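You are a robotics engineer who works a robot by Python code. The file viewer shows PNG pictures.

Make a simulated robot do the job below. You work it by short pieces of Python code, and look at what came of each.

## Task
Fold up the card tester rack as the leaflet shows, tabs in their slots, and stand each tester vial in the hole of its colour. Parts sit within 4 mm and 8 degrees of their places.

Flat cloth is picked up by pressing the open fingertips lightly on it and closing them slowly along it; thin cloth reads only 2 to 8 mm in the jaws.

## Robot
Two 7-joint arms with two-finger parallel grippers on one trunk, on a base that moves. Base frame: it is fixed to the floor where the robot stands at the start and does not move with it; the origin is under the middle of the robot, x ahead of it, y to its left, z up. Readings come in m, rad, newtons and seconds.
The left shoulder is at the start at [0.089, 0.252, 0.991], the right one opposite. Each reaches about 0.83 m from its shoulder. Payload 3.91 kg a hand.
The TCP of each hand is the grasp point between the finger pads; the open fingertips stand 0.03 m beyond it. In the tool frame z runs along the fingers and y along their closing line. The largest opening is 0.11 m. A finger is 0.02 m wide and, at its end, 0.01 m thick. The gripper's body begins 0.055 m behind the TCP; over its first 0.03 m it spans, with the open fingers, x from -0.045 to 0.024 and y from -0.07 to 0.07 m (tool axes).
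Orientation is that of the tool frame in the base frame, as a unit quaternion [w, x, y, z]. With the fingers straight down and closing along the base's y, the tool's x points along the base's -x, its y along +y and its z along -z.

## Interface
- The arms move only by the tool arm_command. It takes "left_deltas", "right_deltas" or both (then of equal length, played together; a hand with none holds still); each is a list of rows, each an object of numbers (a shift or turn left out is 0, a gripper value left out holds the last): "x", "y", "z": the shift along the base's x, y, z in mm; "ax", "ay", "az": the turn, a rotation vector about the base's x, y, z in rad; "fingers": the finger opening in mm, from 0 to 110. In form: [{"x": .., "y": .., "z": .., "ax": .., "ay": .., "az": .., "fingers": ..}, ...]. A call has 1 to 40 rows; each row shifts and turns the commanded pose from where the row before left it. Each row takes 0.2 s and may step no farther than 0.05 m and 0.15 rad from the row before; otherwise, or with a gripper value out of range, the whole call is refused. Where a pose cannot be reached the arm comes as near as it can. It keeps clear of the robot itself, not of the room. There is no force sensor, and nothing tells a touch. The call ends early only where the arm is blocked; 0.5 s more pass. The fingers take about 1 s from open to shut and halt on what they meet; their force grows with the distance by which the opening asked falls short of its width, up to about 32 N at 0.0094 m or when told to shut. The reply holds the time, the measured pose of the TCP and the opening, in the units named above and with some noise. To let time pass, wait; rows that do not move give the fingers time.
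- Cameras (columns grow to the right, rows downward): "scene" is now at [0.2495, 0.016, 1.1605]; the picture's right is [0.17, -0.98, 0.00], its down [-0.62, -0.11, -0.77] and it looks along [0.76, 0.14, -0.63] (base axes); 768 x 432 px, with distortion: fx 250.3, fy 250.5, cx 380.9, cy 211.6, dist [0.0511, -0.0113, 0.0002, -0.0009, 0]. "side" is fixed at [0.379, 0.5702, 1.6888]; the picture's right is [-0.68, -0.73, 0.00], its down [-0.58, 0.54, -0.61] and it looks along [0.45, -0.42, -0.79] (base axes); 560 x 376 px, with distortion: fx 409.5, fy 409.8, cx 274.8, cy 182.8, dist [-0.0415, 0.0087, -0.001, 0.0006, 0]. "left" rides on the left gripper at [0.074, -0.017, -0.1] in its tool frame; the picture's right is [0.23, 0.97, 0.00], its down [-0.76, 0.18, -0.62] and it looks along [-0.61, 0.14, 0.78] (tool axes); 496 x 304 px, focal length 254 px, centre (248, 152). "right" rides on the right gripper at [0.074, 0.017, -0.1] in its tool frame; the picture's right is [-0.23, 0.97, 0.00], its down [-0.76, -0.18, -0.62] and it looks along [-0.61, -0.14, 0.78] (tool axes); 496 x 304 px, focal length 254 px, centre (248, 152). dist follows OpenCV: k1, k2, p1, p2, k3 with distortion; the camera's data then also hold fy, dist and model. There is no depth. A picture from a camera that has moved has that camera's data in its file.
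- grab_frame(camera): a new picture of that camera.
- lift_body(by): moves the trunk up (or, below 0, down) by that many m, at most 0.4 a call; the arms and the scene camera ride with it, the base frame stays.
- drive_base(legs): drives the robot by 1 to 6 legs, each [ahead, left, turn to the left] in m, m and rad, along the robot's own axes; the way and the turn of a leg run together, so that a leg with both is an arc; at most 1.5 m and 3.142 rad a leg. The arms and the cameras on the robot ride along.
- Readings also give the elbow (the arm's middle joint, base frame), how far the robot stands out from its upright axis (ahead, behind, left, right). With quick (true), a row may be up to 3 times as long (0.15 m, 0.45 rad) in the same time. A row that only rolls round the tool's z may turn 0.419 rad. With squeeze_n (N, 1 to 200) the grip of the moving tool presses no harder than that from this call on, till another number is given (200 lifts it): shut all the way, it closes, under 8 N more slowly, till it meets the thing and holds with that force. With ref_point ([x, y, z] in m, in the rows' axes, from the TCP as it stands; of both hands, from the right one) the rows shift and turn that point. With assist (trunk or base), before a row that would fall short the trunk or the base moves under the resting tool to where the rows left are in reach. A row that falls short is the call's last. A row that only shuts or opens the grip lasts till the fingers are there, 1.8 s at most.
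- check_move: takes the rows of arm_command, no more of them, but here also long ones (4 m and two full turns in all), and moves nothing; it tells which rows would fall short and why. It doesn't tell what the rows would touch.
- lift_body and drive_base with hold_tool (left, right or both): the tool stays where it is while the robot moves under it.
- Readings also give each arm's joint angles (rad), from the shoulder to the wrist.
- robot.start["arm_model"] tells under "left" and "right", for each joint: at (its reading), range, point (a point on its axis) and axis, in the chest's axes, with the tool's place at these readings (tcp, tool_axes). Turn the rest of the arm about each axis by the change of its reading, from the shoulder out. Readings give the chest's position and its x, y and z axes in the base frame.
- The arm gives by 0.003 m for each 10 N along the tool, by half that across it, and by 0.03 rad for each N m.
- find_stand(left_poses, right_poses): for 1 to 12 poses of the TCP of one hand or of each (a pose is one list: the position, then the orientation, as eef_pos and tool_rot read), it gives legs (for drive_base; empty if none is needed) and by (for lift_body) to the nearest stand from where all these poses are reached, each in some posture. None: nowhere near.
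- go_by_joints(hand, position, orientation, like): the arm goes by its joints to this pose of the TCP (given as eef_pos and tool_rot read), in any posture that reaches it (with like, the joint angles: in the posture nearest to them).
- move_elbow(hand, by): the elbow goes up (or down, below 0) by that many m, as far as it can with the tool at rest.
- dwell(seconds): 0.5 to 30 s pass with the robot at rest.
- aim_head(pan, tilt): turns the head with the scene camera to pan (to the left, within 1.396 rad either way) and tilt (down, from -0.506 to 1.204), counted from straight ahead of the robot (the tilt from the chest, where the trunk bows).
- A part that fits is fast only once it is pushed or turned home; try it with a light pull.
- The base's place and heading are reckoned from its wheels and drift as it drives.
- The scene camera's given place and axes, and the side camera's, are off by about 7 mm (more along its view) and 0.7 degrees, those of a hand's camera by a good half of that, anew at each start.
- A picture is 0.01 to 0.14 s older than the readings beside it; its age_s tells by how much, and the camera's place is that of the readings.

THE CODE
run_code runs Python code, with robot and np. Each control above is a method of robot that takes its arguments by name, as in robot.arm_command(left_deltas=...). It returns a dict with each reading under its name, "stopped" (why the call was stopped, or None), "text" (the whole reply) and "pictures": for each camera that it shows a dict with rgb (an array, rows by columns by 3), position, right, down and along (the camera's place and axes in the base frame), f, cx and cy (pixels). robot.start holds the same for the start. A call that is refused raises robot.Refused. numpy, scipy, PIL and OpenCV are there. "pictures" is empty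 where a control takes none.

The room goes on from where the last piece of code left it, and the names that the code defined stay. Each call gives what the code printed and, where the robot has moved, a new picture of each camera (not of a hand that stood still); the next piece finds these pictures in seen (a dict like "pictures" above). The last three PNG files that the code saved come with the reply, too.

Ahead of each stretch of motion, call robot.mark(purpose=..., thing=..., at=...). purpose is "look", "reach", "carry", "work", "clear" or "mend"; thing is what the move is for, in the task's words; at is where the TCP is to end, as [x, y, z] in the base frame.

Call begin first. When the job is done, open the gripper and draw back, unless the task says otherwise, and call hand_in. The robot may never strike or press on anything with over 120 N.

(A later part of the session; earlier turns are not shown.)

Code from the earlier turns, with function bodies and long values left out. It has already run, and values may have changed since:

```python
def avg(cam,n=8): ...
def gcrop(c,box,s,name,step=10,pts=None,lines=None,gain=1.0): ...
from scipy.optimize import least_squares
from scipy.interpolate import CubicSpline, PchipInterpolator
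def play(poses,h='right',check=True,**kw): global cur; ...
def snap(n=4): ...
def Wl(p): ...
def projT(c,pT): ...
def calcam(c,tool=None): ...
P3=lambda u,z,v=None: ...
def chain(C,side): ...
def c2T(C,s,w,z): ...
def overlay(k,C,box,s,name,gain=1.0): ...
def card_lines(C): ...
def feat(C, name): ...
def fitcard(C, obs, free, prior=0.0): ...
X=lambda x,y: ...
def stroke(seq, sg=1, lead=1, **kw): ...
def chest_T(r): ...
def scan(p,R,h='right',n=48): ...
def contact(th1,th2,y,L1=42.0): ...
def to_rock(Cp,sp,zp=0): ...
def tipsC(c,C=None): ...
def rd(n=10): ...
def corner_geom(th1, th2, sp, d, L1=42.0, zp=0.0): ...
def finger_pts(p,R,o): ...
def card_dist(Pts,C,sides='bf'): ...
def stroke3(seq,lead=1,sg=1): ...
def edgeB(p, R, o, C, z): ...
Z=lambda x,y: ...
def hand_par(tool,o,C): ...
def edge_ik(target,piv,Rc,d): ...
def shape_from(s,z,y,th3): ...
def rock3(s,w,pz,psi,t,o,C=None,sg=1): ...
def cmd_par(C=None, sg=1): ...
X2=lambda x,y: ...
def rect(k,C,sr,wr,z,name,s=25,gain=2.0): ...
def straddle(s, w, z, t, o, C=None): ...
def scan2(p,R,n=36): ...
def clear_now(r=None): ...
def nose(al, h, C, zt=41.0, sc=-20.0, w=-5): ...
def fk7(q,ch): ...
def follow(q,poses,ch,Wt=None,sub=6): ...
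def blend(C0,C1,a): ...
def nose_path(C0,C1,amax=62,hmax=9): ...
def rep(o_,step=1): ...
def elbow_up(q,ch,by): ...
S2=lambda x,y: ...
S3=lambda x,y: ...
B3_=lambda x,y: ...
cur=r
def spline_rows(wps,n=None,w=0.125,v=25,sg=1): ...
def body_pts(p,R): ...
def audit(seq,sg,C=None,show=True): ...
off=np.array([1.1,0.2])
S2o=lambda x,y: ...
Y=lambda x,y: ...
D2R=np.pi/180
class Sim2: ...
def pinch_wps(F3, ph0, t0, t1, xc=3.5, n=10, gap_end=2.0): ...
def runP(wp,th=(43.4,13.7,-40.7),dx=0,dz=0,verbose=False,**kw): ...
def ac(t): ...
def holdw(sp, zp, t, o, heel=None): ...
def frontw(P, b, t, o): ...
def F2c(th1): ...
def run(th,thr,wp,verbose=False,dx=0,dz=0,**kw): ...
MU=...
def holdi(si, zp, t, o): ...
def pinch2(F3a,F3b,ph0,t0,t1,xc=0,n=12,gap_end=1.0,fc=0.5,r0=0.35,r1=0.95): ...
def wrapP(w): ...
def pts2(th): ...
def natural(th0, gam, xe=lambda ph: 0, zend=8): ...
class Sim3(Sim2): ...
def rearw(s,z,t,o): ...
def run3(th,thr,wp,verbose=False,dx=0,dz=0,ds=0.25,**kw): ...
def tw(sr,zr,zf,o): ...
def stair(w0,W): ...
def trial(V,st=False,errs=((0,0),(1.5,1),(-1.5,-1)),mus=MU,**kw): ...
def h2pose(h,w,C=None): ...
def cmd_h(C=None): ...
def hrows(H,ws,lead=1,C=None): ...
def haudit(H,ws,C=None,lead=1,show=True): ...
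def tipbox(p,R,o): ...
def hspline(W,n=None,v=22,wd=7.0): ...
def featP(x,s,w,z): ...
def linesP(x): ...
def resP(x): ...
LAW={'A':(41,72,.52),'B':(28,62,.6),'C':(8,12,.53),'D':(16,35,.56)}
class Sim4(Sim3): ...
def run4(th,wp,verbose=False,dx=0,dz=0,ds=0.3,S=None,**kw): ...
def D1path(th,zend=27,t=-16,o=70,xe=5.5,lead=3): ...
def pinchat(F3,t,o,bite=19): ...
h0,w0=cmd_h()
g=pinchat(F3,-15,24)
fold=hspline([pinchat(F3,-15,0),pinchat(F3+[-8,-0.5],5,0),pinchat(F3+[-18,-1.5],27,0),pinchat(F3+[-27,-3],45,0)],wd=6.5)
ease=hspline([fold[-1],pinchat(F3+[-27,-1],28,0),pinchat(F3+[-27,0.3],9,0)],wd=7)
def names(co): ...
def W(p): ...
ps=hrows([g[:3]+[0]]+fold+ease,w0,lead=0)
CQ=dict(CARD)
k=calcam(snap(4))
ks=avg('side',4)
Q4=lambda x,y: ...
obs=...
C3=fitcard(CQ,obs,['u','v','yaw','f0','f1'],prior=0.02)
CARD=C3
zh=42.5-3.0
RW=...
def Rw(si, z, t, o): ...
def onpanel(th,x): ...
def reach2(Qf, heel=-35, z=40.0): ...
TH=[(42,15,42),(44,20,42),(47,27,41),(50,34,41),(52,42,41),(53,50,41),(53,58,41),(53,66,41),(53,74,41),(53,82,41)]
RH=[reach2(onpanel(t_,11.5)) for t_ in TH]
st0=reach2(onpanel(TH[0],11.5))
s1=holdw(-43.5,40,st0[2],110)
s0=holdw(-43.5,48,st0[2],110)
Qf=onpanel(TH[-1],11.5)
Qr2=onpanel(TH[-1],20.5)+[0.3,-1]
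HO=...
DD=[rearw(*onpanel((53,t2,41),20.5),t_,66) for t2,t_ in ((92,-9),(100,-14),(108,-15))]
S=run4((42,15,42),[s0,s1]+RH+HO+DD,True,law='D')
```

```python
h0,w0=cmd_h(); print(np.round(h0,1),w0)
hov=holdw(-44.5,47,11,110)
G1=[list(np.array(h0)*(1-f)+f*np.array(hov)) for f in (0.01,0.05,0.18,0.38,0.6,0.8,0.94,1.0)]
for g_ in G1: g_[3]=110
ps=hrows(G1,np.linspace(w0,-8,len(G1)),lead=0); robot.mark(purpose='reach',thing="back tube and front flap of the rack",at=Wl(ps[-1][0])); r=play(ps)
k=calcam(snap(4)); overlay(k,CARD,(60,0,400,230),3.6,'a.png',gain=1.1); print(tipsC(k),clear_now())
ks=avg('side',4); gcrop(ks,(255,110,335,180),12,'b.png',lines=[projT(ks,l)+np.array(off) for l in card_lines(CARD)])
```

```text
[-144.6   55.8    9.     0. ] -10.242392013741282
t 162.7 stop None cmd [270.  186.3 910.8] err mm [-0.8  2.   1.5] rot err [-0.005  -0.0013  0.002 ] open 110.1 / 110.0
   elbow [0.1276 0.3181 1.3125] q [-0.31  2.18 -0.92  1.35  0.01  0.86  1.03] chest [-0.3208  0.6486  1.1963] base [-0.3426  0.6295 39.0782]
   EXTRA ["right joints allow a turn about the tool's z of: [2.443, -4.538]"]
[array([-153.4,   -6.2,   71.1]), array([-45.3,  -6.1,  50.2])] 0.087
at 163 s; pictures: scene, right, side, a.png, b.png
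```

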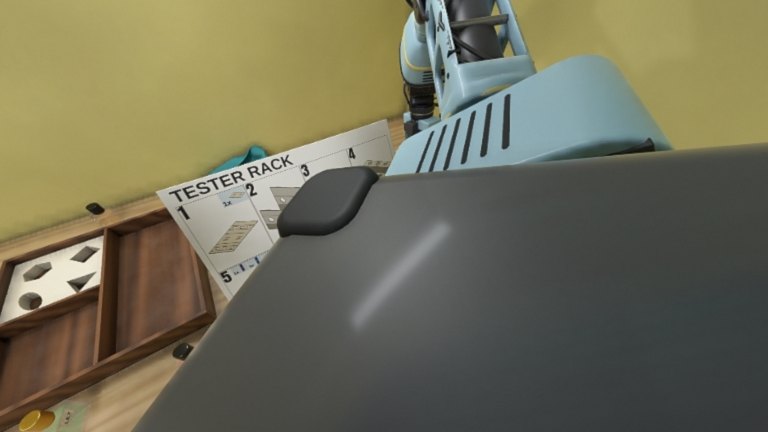

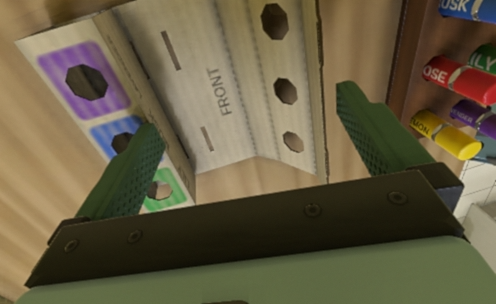

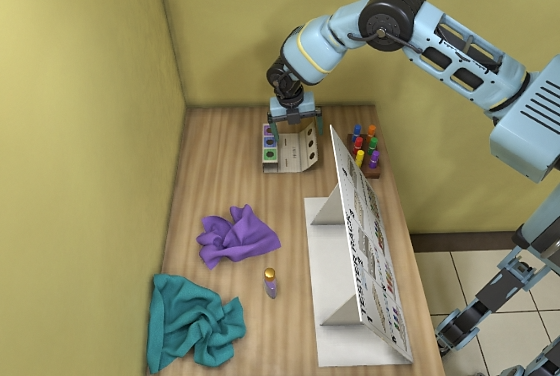

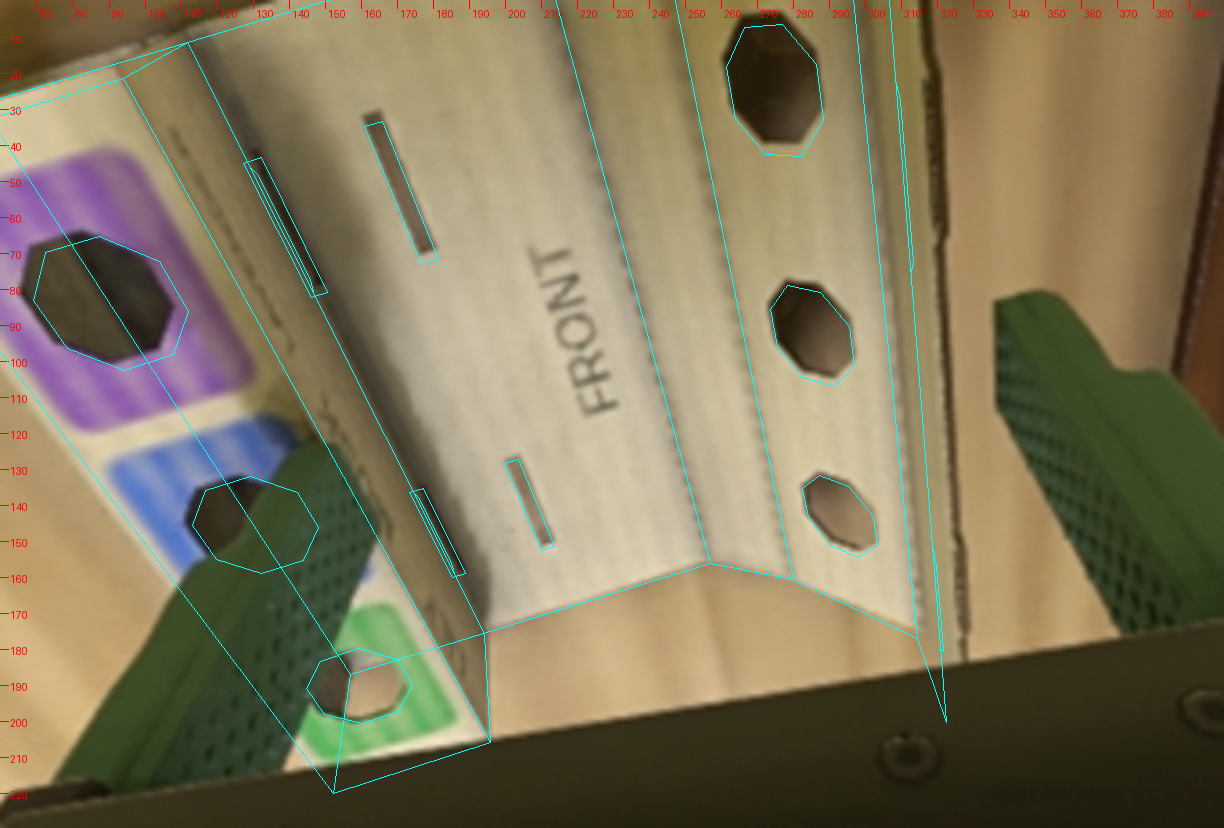

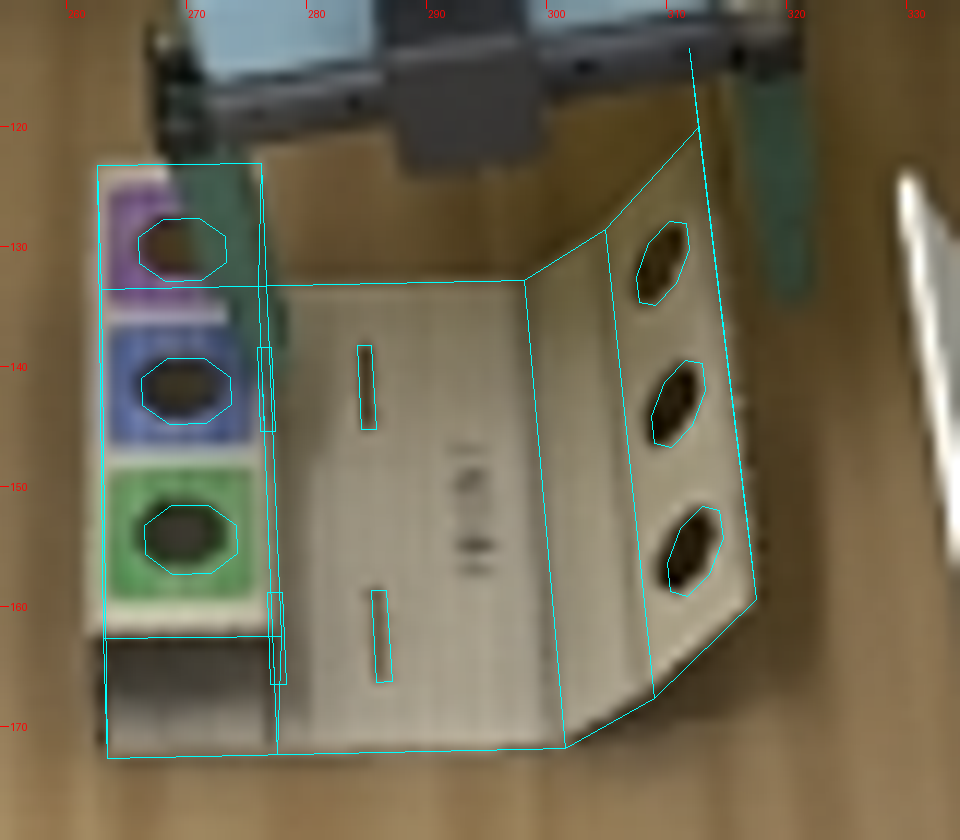

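```python
Q5=lambda x,y:(60+x/3.6,y/3.6)
obs=[(k,('f','hole',-45.8),Q5(772,77)),(k,('f','hole',0),Q5(811,327)),(k,('f','hole',45.8),Q5(839,511)),(k,('f','slot',-39.7),Q5(399,183)),(k,('f','slot',39.7),Q5(530,502)),(k,('f','tab',-39.7),Q5(936,140)),(k,('f',0,74.7),Q5(710,560)),(k,('f',2,74.7),Q5(915,630))]
C4=fitcard(CARD,obs,['u','v','yaw','f0','f1','f2'],prior=0.02)
Cb=fitcard(C4,[(k,('b','hole',-45.8),Q5(98,296)),(k,('b','hole',45.8),Q5(358,684)),(k,('b',2,-74.7),Q5(113,70))],['b0','b1'],prior=0.05); print(np.round(chain(Cb,'b')[0],1))
CARD=C4; print(np.round(chain(CARD,'f')[0],1),tipsC(k))
th0=tuple(CARD['f']); t3=th0[2]+0.5
TH=[(th0[0],th0[1],t3),(44,20,t3),(47,27,t3),(50,34,t3),(51,42,t3),(52,50,t3),(52,58,t3),(52,66,t3),(52,74,t3),(52,82,t3),(51,88,t3)]
RH=[reach2(onpanel(t_,12),z=40.5) for t_ in TH]
def byopen(RH,os):
    A_=np.array(RH)[::-1]; return [holdw(-43.5,40.5,float(PchipInterpolator(A_[:,3],A_[:,2],extrapolate=True)(min(o,A_[-1,3]))),o) for o in os]
print(np.round(RH,1))
os_=[110,106,101,95,89,83,77,71,65,59,53,48,44,40,36.5]
RR=byopen(RH,os_); print(np.round(RR,1))
for law in 'BCD':
  for sh in (-1,0,1):
    oo=[os_[int(np.clip(i-sh,0,len(os_)-1))] for i in range(len(os_))]; W_=[hov]+[[h[0],h[1],h[2],o] for h,o in zip(RR,oo)]+[RR[-1]]
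    out=[]
    for m in MU[:4]:
        S=run4(th0,W_,law=law,**m); O_,A_=S.frames(); x_=(A_[3].T@(O_[4]-O_[3]))[0]; out.append('%s x%d ds%d'%(np.round(S.x[3:6]/D2R).astype(int),x_,S.x[0]+104.4))
    print(law,sh,out)
```

```text
fit {'u': np.float64(362.5), 'v': np.float64(192.2), 'yaw': np.float64(0.1), 'f0': np.float64(42.4), 'f1': np.float64(15.4), 'f2': np.float64(30.5)} res [-0.8 -0.5 -0.5 -1.  -0.1 -1.4 -0.5  0.1 -0.5 -1.4  1.   3.2 -0.1 -1.7  1.  -0.5]
fit {'b0': np.float64(90.1), 'b1': np.float64(87.5)} res [ 1.2 -0.1 -0.1 -0.5 -1.6 -1.5]
[[  0.    0. ]
 [ -0.1  42. ]
 [-39.6  43.6]
 [-41.2   2.5]]
[[-104.4    0. ]
 [-123.3   17.3]
 [-144.1   50.4]
 [-144.9   76. ]] [array([-153.1,   -3.4,   71.1]), array([-45. ,  -4. ,  50.2])]
[[-94.8  52.2  11.1 104.6]
 [-92.1  53.7  13.1  99.8]
 [-87.4  55.6  16.2  91.4]
 [-82.4  56.7  18.9  82.6]
 [-78.3  56.7  20.6  74.7]
 [-74.2  56.1  21.8  66.6]
 [-70.9  54.8  21.8  59.6]
 [-67.9  53.   20.9  52.6]
 [-65.1  50.7  18.9  45.9]
 [-62.7  47.9  15.1  39.8]
 [-61.5  45.8  11.3  36.7]]
[[-97.5  52.8  11.1 110. ]
 [-95.5  52.4  11.1 106. ]
 [-92.8  53.4  12.6 101. ]
 [-89.4  54.9  14.9  95. ]
 [-86.   56.   17.   89. ]
 [-82.6  56.7  18.8  83. ]
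 [-79.4  56.8  20.2  77. ]
 [-76.4  56.6  21.3  71. ]
 [-73.4  55.8  21.8  65. ]
 [-70.7  54.7  21.8  59. ]
 [-68.   53.1  21.   53. ]
 [-65.9  51.5  19.7  48. ]
 [-64.3  50.   18.   44. ]
 [-62.8  48.1  15.3  40. ]
 [-61.4  45.7  11.1  36.5]]
B -1 ['[62 77 31] x7 ds0', '[54 84 31] x11 ds0', '[55 81 38] x11 ds0', '[56 80 40] x11 ds0']
B 0 ['[61 78 31] x8 ds0', '[51 86 31] x13 ds0', '[52 85 32] x12 ds0', '[54 83 33] x11 ds0']
B 1 ['[63 76 31] x6 ds0', '[48 88 31] x14 ds1', '[54 83 31] x11 ds1', '[58 80 31] x10 ds0']
C -1 ['[65 75 31] x6 ds0', '[54 83 32] x11 ds0', '[57 79 37] x9 ds0', '[60 77 37] x8 ds0']
C 0 ['[65 75 31] x6 ds0', '[51 84 36] x13 ds0', '[58 80 34] x9 ds0', '[60 78 35] x9 ds0']
C 1 ['[67 73 31] x5 ds0', '[48 85 42] x15 ds1', '[64 75 31] x6 ds1', '[64 75 31] x7 ds0']
D -1 ['[70 70 31] x3 ds0', '[53 84 31] x11 ds0', '[56 80 41] x11 ds0', '[58 78 42] x10 ds0']
D 0 ['[70 71 31] x3 ds0', '[51 86 31] x13 ds0', '[60 78 33] x8 ds0', '[63 76 34] x7 ds0']
D 1 ['[72 69 31] x2 ds0', '[48 88 31] x14 ds1', '[65 74 31] x5 ds1', '[68 72 31] x5 ds0']
at 163 s; pictures: none, as the robot has not moved
```

```python
h0,w0=cmd_h()
RR=[[h[0]+0.6,h[1]-0.8,h[2],h[3]] for h in byopen(RH,[110,110,106,101,95,89,83,77,71,65,60,56])]
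RR[0][1]+=2.5
ps=haudit(RR,w0,lead=1,show=False); print([p_[2] for p_ in ps], min(o_[2] for o_ in follow(cur['right_joint angles'],ps,chest_T(cur),sub=3)))
robot.mark(purpose='work',thing="fold the front flap over toward its slots",at=Wl(ps[-1][0])); r=play(ps)
CE=dict(CARD); CE['f']=[55,58,33]
k=calcam(snap(4)); overlay(k,CE,(100,0,380,220),4.2,'a.png',gain=1.1); print(tipsC(k),clear_now())
ks=avg('side',4); gcrop(ks,(255,110,335,180),12,'b.png',lines=[projT(ks,l)+np.array(off) for l in card_lines(CE)])
```

```text
every row is in reach
[None, None, None, 106.0, 101.0, 95.0, 89.0, 83.0, 77.0, 71.0, 65.0, 60.0, 56.0] 0.07314444777424495
t 165.6 stop None cmd [304.8 186.4 903.4] err mm [-0.4  2.5  0. ] rot err [-0.004   0.0032 -0.0033] open 56.2 / 56.0
   elbow [0.1511 0.3255 1.2431] q [-0.67  2.09 -0.6   0.92 -0.05  1.24  1.11] chest [-0.3206  0.6487  1.1963] base [-0.3426  0.6295 39.0782]
   EXTRA ["right joints allow a turn about the tool's z of: [2.269, -4.538]"]
[array([-95.3,  -3. ,  63.7]), array([-43.1,  -3.3,  42.9])] 0.071
at 166 s; pictures: scene, right, side, a.png, b.png
```

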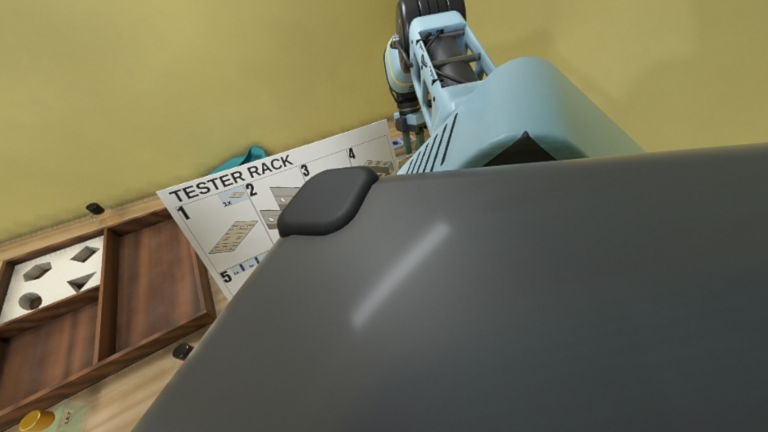

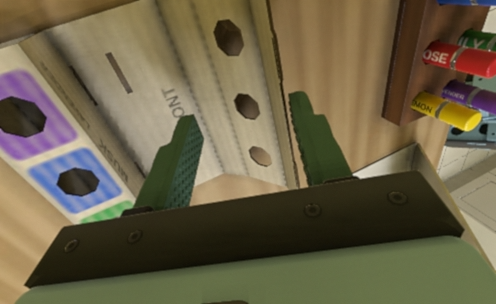

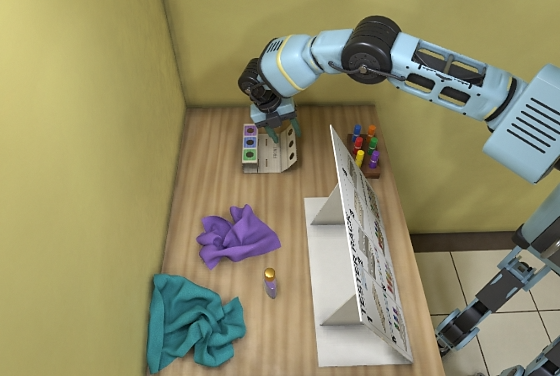

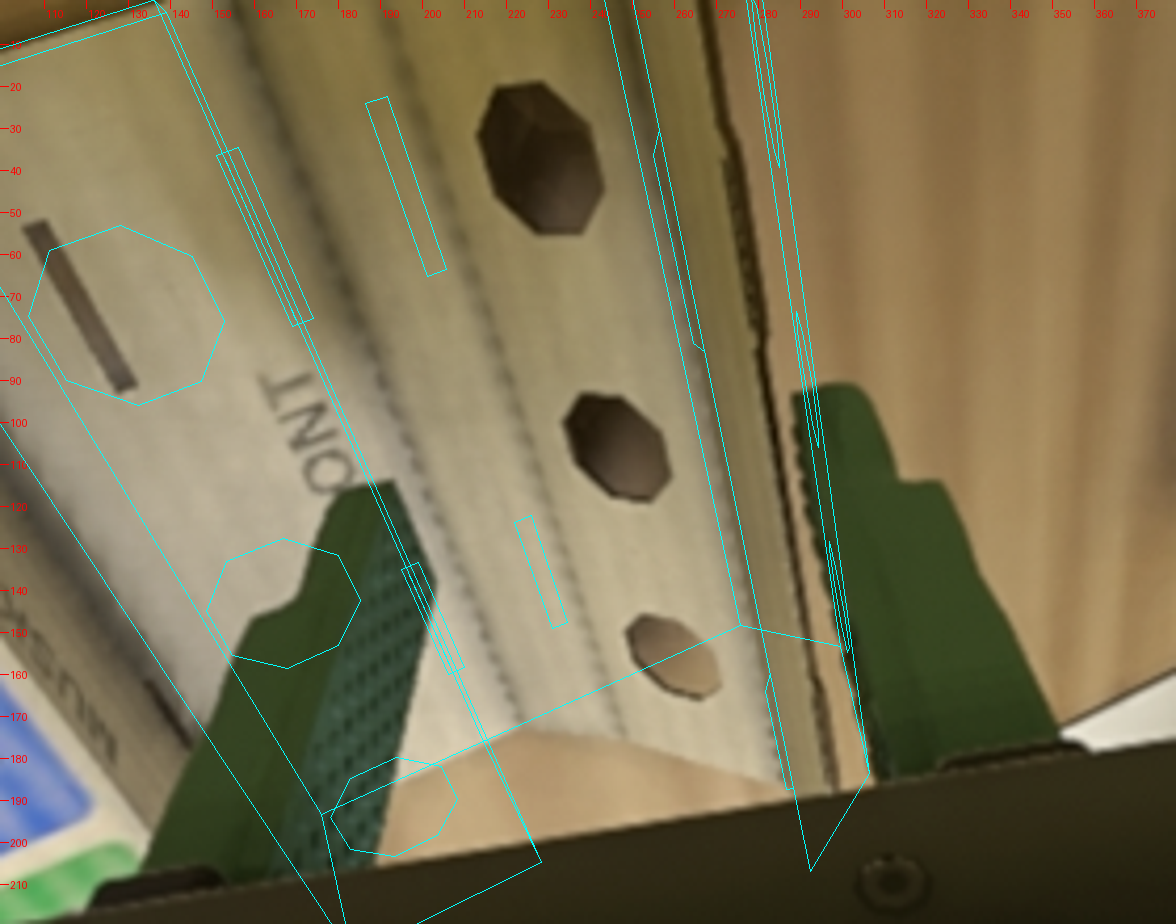

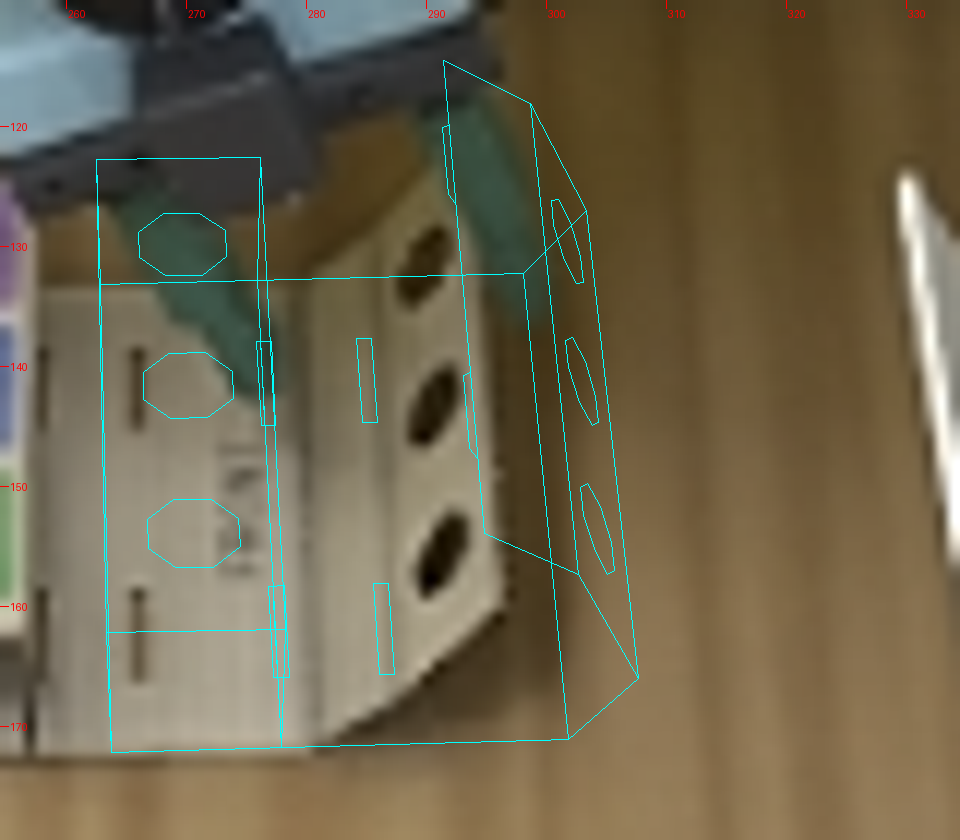

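```python
Q6=lambda x,y:(100+x/4.2,y/4.2)
C5=dict(CARD); C5['u']+=55
obs=[(k,('f','hole',-45.8),Q6(541,158)),(k,('f','hole',0),Q6(617,447)),(k,('f','hole',45.8),Q6(673,657)),(k,('f','slot',-39.7),Q6(81,306)),(k,('f','tab',-39.7),Q6(745,250)),(k,('f',0,74.7),Q6(522,733)),(k,('b','hole',0),(78,182)),
 (ks,('f','slot',-39.7),S2o(138,389)),(ks,('f','slot',39.7),S2o(138,636)),(ks,('f','hole',0),S2o(433,406)),(ks,('f','hole',45.8),S2o(442,555))]
C5=fitcard(C5,obs,['u','v','yaw','f0','f1','f2'],prior=0.02); CARD=C5; print(np.round(chain(CARD,'f')[0],1),tipsC(k))
overlay(k,CARD,(0,0,330,230),3.6,'a.png',gain=1.1)
LAW['E']=(8,30,.48); LAW['F']=(14,42,.5)
# replay of the failed stroke with a light hold, to see which values would explain it
for kk_,mt_,mtab_,zt in ((0.49,.3,.25,0),(1.0,.3,.25,0),(1.0,.3,.25,1.5),(2.0,.3,.25,0),(2.0,.4,.35,-3),(1.0,.3,.25,-3)):
    S=run4((42.4,15.4,30.5),[hov]+[[h[0]-.6,h[1]+zt,h[2],h[3]] for h in RR],law='E',k=kk_,mt=mt_,mtab=mtab_,mp=1.3,mc=.3); print(kk_,mt_,mtab_,zt,S.st(),S.con())
```

```text
fit {'u': np.float64(418.5), 'v': np.float64(192.2), 'yaw': np.float64(-0.4), 'f0': np.float64(42.5), 'f1': np.float64(13.8), 'f2': np.float64(36.8)} res [ 0.3  0.7 -0.   0.  -0.4 -0.3 -0.9  1.1  0.   0.1 -0.8 -1.7  0.5 -1.1 -0.  -0.1  0.3  0.1  0.6 -0.   0.7 -0.1]
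[[-104.4    0. ]
 [-123.3   17.3]
 [-145.    49.8]
 [-143.6   75.5]] [array([-151.2,   -4.4,   63.7]), array([-99. ,  -4.2,  42.9])]
0.49 0.3 0.25 0 ds   0.0 dz -0.1 b -0.0 th [69 41 34] o 55.6 tab [-77.7  77.5] b0-table:3.1 b1-table:5.6 Fp1-L3:0.6 Rp2-tt:7.9
1.0 0.3 0.25 0 ds   0.0 dz -0.1 b -0.0 th [70 40 33] o 55.7 tab [-77.8  77.8] b0-table:3.3 b1-table:5.6 Fp1-L3:1.2 Rp2-tt:7.5
1.0 0.3 0.25 1.5 ds   0.0 dz -0.0 b -0.0 th [70 40 33] o 56.0 tab [-78.3  78.2] b0-table:2.0 b1-table:2.4 Fp1-L3:1.1 Rp2-tt:3.0
2.0 0.3 0.25 0 ds   0.0 dz -0.1 b -0.0 th [70 40 33] o 55.8 tab [-78.   78.3] b0-table:3.7 b1-table:5.4 Fp1-L3:2.3 Rp2-tt:6.7
2.0 0.4 0.35 -3 ds   0.1 dz -0.2 b -0.1 th [68 43 33] o 55.1 tab [-77.6  76.9] b0-table:6.5 b1-table:11.8 Fp1-L3:2.7 Rp2-tt:15.2
1.0 0.3 0.25 -3 ds   0.1 dz -0.1 b -0.1 th [70 41 33] o 54.9 tab [-76.7  77.2] b0-table:5.7 b1-table:12.2 Fp1-L3:1.2 Rp2-tt:16.5
at 166 s; pictures: a.png
```

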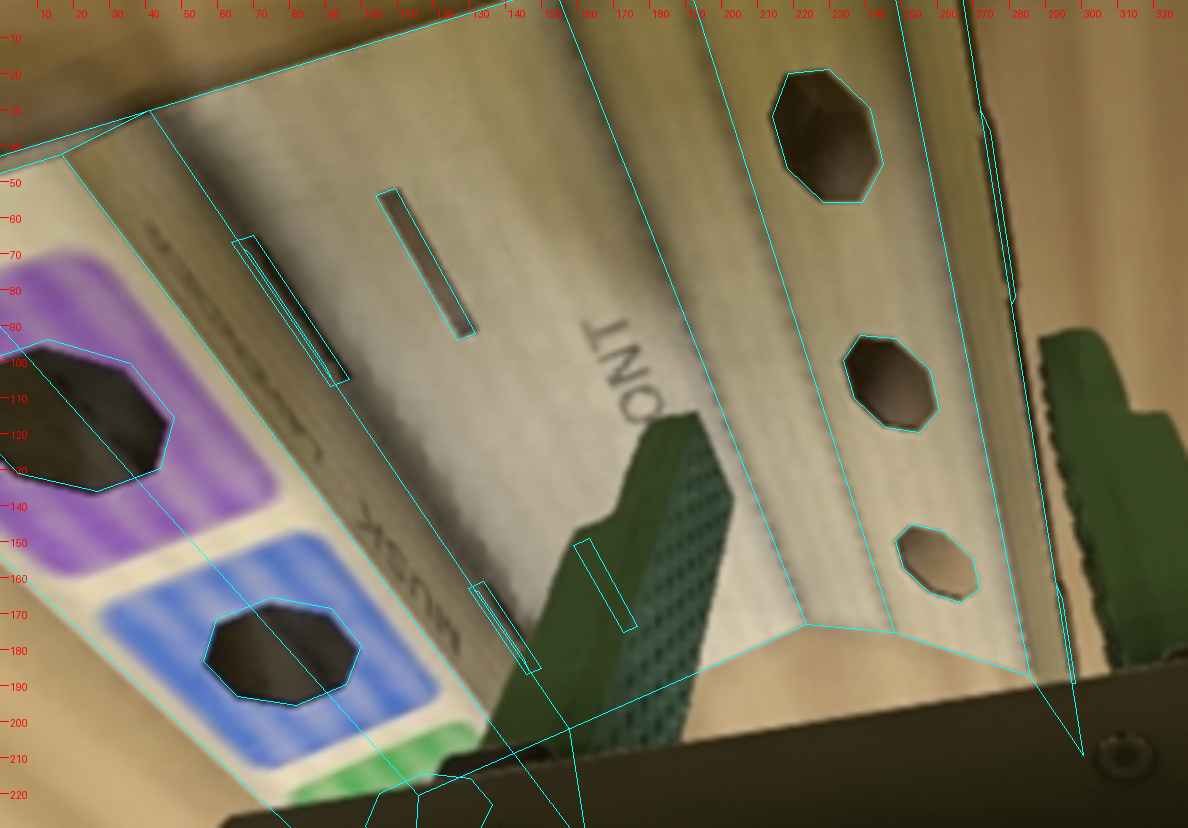

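```python
th0=tuple(CARD['f']); t3=36
HEEL=-29.5; ZH=38.5
TH=[(th0[0],th0[1],t3),(44,20,t3),(47,27,t3),(50,34,t3),(51,42,t3),(52,50,t3),(52,58,t3),(52,66,t3),(52,74,t3),(52,82,t3),(51,88,t3)]
RH=[reach2(onpanel(t_,13),heel=HEEL,z=43.0) for t_ in TH]; print(np.round(RH,1))
def byo(os,drift=0):
    A_=np.array(RH)[::-1]; f=PchipInterpolator(A_[:,3],A_[:,2],extrapolate=True)
    return [holdw(HEEL-8.5+drift*min(i/4,1),ZH,float(f(min(o,A_[-1,3]))),o) for i,o in enumerate(os)]
os_=[110,106,102,98,94,90,85,80,75,70,65,61]
RR=byo(os_,2); hov=holdw(HEEL-8.5-1,47.5,RR[0][2],110)
h0,w0=cmd_h(); print(np.round(h0,1),w0)
G1=[list(np.array(h0)*(1-f)+f*np.array(hov)) for f in (0.05,0.2,0.45,0.7,0.9,1.0)]
for g_ in G1: g_[3]=110
ps=haudit(G1+RR,np.r_[np.linspace(w0,-15,6),[-15]*len(RR)],lead=0)
```

```text
[[-92.1  53.7   9.7 109.8]
 [-88.7  55.4  11.8 103.7]
 [-83.9  57.2  14.6  95. ]
 [-79.   58.1  17.   85.8]
 [-74.8  58.   18.3  77.7]
 [-70.7  57.1  19.   69.5]
 [-67.4  55.7  18.6  62.4]
 [-64.4  53.8  17.2  55.5]
 [-61.7  51.4  14.6  49. ]
 [-59.3  48.4  10.4  43.2]
 [-58.1  46.2   6.4  40.4]]
[-124.6   53.3   21.5   56. ] -6.748128564543235
[-123.1   53.5   20.9  110. ] 110.0 ff 27.1 rf 11.7 body 68.5 arm 74 q [-0.66  2.08 -0.61  0.92 -0.05  1.24  1.11]
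[-118.4   54.2   19.1  110. ] None ff 23.3 rf 10.5 body 71.9 arm 77 q [-0.64  2.08 -0.62  0.93 -0.04  1.21  1.11]
[-110.5   55.5   16.2  110. ] None ff 16.8 rf 6.3 body 74.1 arm 82 q [-0.59  2.08 -0.65  0.95 -0.04  1.16  1.1 ]
[-102.7   56.7   13.2  110. ] None ff 10.0 rf 0.0 body 75.2 arm 86 q [-0.55  2.08 -0.67  0.97 -0.03  1.11  1.09]
[-96.4  57.7  10.9 110. ] None ff 4.4 rf 3.1 body 75.6 arm 89 q [-0.52  2.08 -0.69  0.99 -0.02  1.07  1.09]
[-93.3  58.2   9.7 110. ] None ff 1.6 rf 4.9 body 75.5 arm 90 q [-0.51  2.08 -0.7   0.99 -0.02  1.05  1.08]
[-92.3  49.2   9.7 110. ] None ff 0.0 rf 0.0 body 66.8 arm 86 q [-0.54  2.06 -0.66  0.97 -0.02  1.04  1.08]
[-89.6  50.3  11.  106. ] 106.0 ff 0.0 rf 0.0 body 69.8 arm 83 q [-0.6   2.06 -0.62  0.92 -0.03  1.1   1.09]
[-86.8  51.3  12.4 102. ] 102.0 ff 0.0 rf 0.0 body 72.7 arm 81 q [-0.66  2.05 -0.57  0.85 -0.03  1.15  1.1 ]
[-84.1  52.1  13.7  98. ] 98.0 ff 1.8 rf 0.0 body 75.5 arm 78 q [-0.72  2.04 -0.52  0.79 -0.03  1.21  1.1 ]
[-81.4  52.8  14.9  94. ] 94.0 ff 6.6 rf 0.0 body 76.1 arm 73 q [-0.8   2.04 -0.47  0.72 -0.02  1.27  1.1 ]
[-79.2  53.3  16.   90. ] 90.0 ff 11.0 rf 0.0 body 75.1 arm 68 q [-0.88  2.03 -0.41  0.64 -0.01  1.32  1.1 ]
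[-76.5  53.6  17.2  85. ] 85.0 ff 16.3 rf 0.0 body 74.0 arm 57 q [-0.98  2.03 -0.35  0.55  0.01  1.39  1.1 ]
[-73.9  53.6  18.   80. ] 80.0 ff 21.5 rf 0.0 body 73.2 arm 43 q [-1.1   2.02 -0.28  0.44  0.05  1.46  1.1 ]
[-71.4  53.3  18.6  75. ] 75.0 ff 26.6 rf 0.0 body 72.5 arm 28 q [-1.27  2.02 -0.19  0.29  0.11  1.55  1.09]
[-69.   52.7  19.   70. ] 70.0 ff 31.6 rf 0.0 body 72.1 arm 19 q [-1.41  2.02 -0.1   0.16  0.14  1.62  1.09]
[-66.6  51.8  18.8  65. ] 65.0 ff 36.3 rf 0.0 body 72.0 arm 65 q [-0.86  1.99 -0.23  0.66 -0.22  1.36  1.12]
[-64.8  50.9  18.4  61. ] 61.0 ff 40.0 rf 0.0 body 72.1 arm 28 q [-1.29  1.99  0.04  0.29 -0.11  1.55  1.11]
right hand would fall short: row 16 (row 16: joint 1 at its end (1 is at the shoulder); short by 0.005 m and 0.017 rad; the last pose is in reach with the trunk moved by -0.05 m; with assist the robot looks for a place from which the rows are in reach)
at 166 s; pictures: scene, side
```

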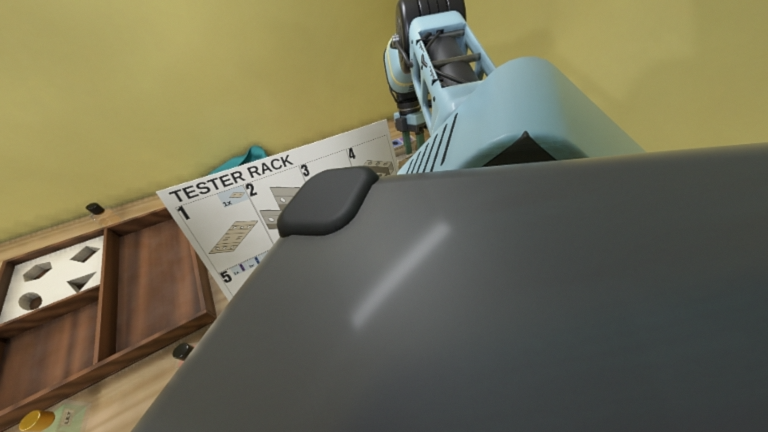

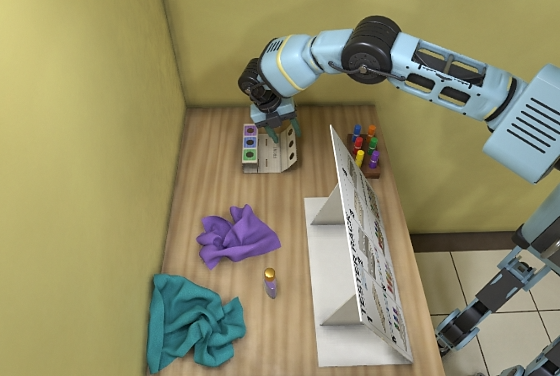

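```python
F3=chain(CARD,'f')[0][2]; g=pinchat(F3,3,14); DU=-61
A1=hspline([h0,[-137,55,12,36],g],v=12)
A2=[g[:3]+[0]]+hspline([g[:3]+[0],[g[0]+DU,g[1]-0.5,3,0]],v=14)
ps=haudit(A1+A2,w0,lead=1,show=False)
ps=hrows(A1,w0,lead=1); robot.mark(purpose='mend',thing="card rack that slid back",at=Wl(h2pose(A2[-1],w0)[0]))
ps=ps+[[*h2pose(A2[0],w0),0.0]]; ps[-1][0]=ps[-2][0].copy(); ps+=[[*h2pose(h,w0),None] for h in A2[1:]]
print([p_[2] for p_ in ps]); r=play(ps)
CARD=dict(CARD); CARD['u']+=DU
k=calcam(snap(4)); overlay(k,CARD,(20,0,300,220),3.6,'a.png',gain=1.2); print(tipsC(k),clear_now())
```

```text
every row is in reach
[None, 51.709729072720954, 42.59950210972928, 30.289890473407436, 19.604639740101955, 13.999999999999998, 0.0, None, None, None, None, None, None, None]
t 169.6 stop None cmd [213.5 187.  908.2] err mm [-0.5  2.9  1.4] rot err [-0.0014 -0.0037 -0.0024] open 0.7 / 0.0
   elbow [0.0921 0.3012 1.3552] q [-0.03  2.24 -1.14  1.69  0.04  0.53  0.92] chest [-0.3207  0.6486  1.1963] base [-0.3426  0.6295 39.0782]
   EXTRA ["right joints allow a turn about the tool's z of: [2.793, -4.712]"]
[array([-146.3,   -3.4,   57.5]), array([-145.6,   -3.4,   57.4])] 0.094
at 170 s; pictures: scene, right, side, a.png
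```

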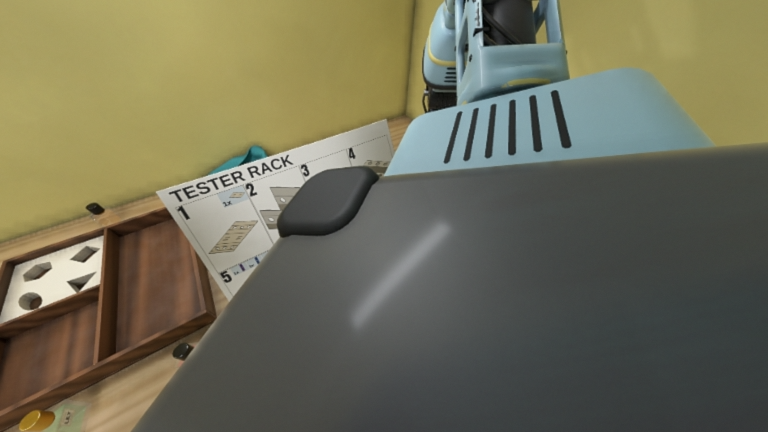

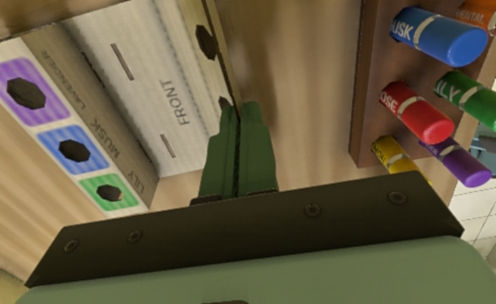

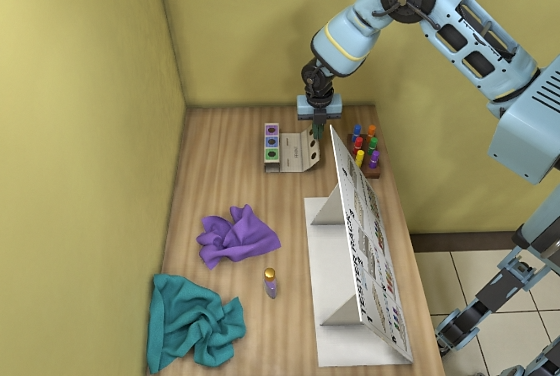

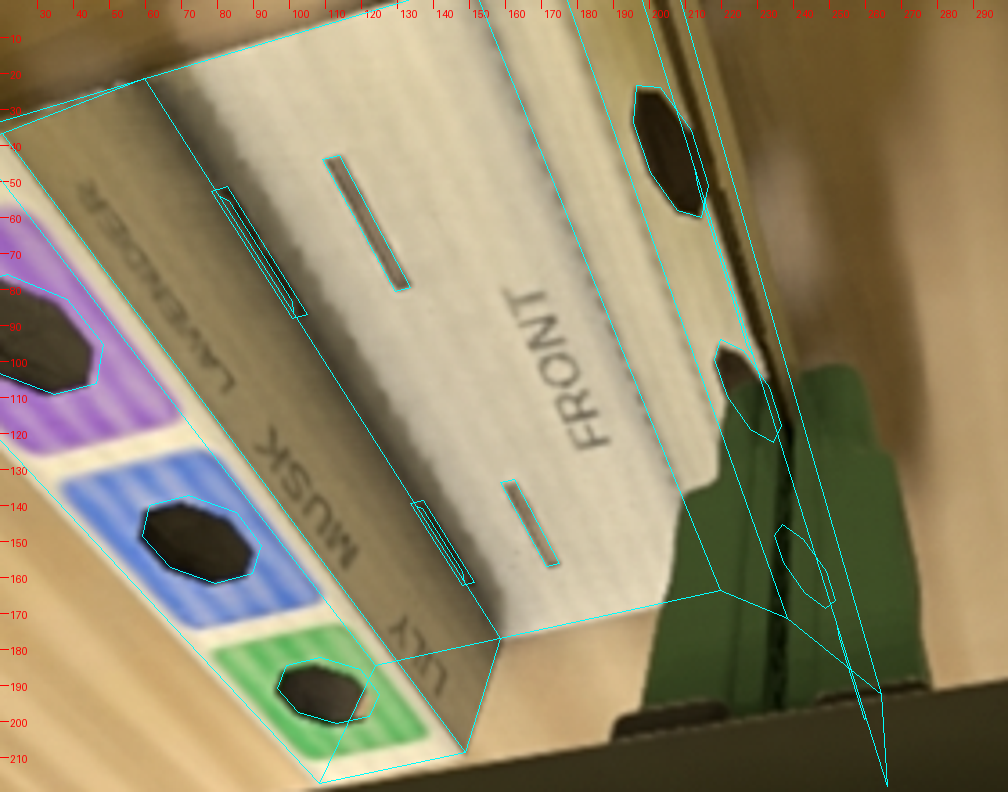

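```python
h0,w0=cmd_h()
hov=holdw(HEEL-8.5-1.5,47,RR[0][2],110)
G1=[list(np.array(h0)*(1-f)+f*np.array(hov)) for f in (0.01,0.05,0.18,0.38,0.6,0.8,0.95)]
for g_ in G1: g_[3]=110
G1+=[holdw(HEEL-8.5-0.5,44.5,RR[0][2],110),holdw(HEEL-8.5,41,RR[0][2],110),holdw(HEEL-8.5,ZH-0.5,RR[0][2],110)]
ws=np.r_[np.linspace(w0,-16,7),[-16]*3]
ps=haudit(G1,ws,lead=0); robot.mark(purpose='reach',thing="back tube and front flap of the rack",at=Wl(ps[-1][0])); r=play(ps)
k=calcam(snap(4)); overlay(k,CARD,(60,0,400,230),3.6,'a.png',gain=1.1); print(tipsC(k),clear_now())
```

```text
[-145.    56.1    3.1  110. ] 110.0 ff 54.5 rf 41.2 body 64.6 arm 95 q [-0.03  2.23 -1.15  1.68  0.04  0.54  0.91]
[-142.9   56.1    3.3  110. ] None ff 52.3 rf 39.2 body 64.9 arm 96 q [-0.03  2.23 -1.15  1.66  0.04  0.55  0.91]
[-136.2   56.4    4.2  110. ] None ff 45.3 rf 32.6 body 65.6 arm 95 q [-0.06  2.22 -1.12  1.62  0.03  0.59  0.93]
[-125.9   56.7    5.5  110. ] None ff 34.6 rf 22.6 body 67.2 arm 95 q [-0.11  2.21 -1.08  1.56  0.02  0.65  0.95]
[-114.5   57.     7.   110. ] None ff 22.9 rf 12.1 body 69.3 arm 94 q [-0.16  2.19 -1.04  1.48  0.01  0.72  0.98]
[-104.1   57.4    8.3  110. ] None ff 12.4 rf 5.7 body 71.9 arm 94 q [-0.21  2.17 -1.    1.41 -0.    0.78  1.  ]
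[-96.4  57.6   9.3 110. ] None ff 4.7 rf 4.7 body 74.2 arm 94 q [-0.24  2.16 -0.96  1.35 -0.01  0.83  1.02]
[-92.8  55.2   9.7 110. ] None ff 0.7 rf 1.9 body 72.6 arm 93 q [-0.26  2.15 -0.94  1.33 -0.02  0.85  1.03]
[-92.3  51.7   9.7 110. ] None ff 0.0 rf 0.0 body 69.3 arm 91 q [-0.27  2.14 -0.93  1.32 -0.02  0.84  1.03]
[-92.3  48.7   9.7 110. ] None ff 0.0 rf 0.0 body 66.3 arm 90 q [-0.28  2.13 -0.92  1.32 -0.02  0.84  1.03]
every row is in reach
t 171.8 stop None cmd [270.1 176.9 900.5] err mm [-1.5  3.   3.4] rot err [-0.0027 -0.0092 -0.0025] open 109.3 / 110.0
   elbow [0.1242 0.3086 1.3061] q [-0.28  2.15 -0.92  1.33 -0.02  0.82  1.03] chest [-0.3224  0.6491  1.1977] base [-0.3427  0.6296 39.0782]
   EXTRA ["right joints allow a turn about the tool's z of: [2.443, -4.538]"]
[array([-147.5,  -12.9,   60.8]), array([-39.6, -13.2,  43.4])] 0.089
at 172 s; pictures: scene, right, side, a.png
```

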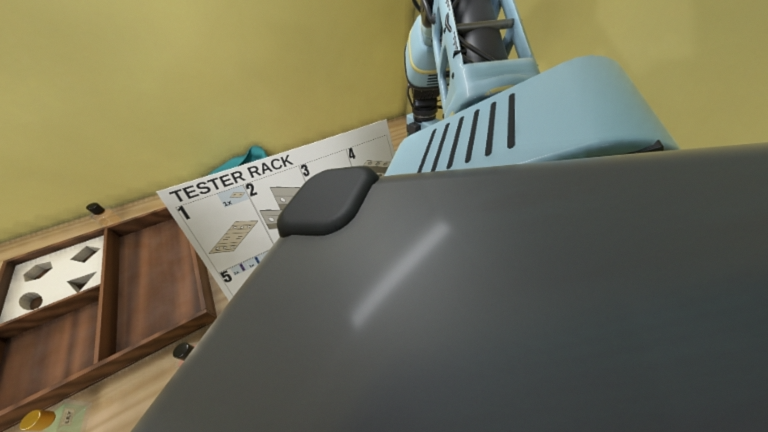

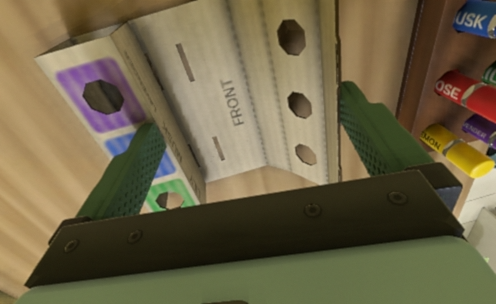

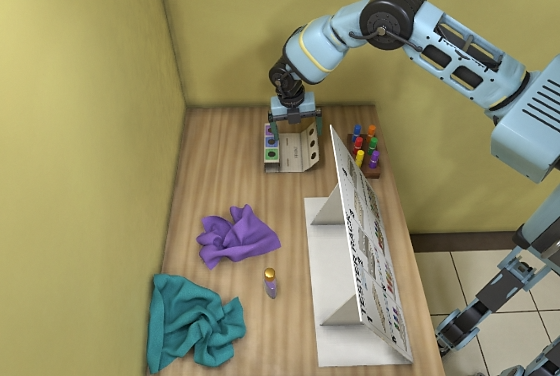

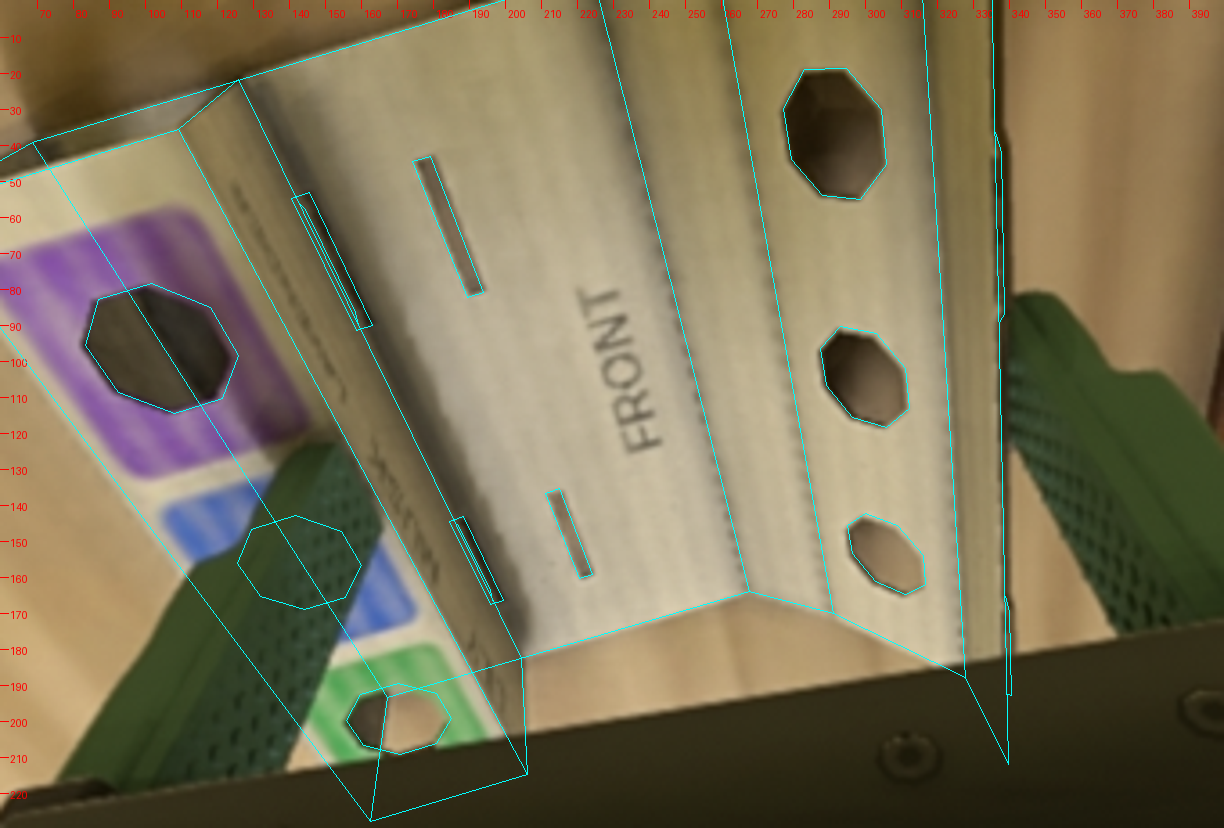

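```python
ZH=36.0
def byo(os,drift=0,dt=0.8,i0=0):
    A_=np.array(RH)[::-1]; f=PchipInterpolator(A_[:,3],A_[:,2],extrapolate=True)
    return [holdw(HEEL-8.5+drift*min((i+i0)/4,1),ZH,float(f(min(o,A_[-1,3])))+dt,o) for i,o in enumerate(os)]
RR=byo([110,106,102,98,94,90,86],2.5)
ps=haudit(RR,-16,lead=1,show=False); robot.mark(purpose='work',thing="fold the front flap over toward its slots",at=Wl(ps[-1][0])); r=play(ps)
CE=dict(CARD); CE['f']=[50,33,38]
k=calcam(snap(4)); overlay(k,CE,(60,0,400,230),3.6,'a.png',gain=1.1); print(tipsC(k),clear_now())
```

```text
every row is in reach
t 173.5 stop None cmd [290.2 176.7 902.6] err mm [-0.1  2.5  4.7] rot err [-0.0031 -0.0114  0.0029] open 84.9 / 86.0
   elbow [0.1365 0.3133 1.2737] q [-0.48  2.1  -0.75  1.08 -0.07  1.09  1.1 ] chest [-0.3223  0.6492  1.1976] base [-0.3426  0.6295 39.0782]
   EXTRA ["right joints allow a turn about the tool's z of: [2.269, -4.538]"]
[array([-116.7,  -13.7,   68.9]), array([-35.6, -13.6,  43.9])] 0.086
at 174 s; pictures: scene, right, side, a.png
```

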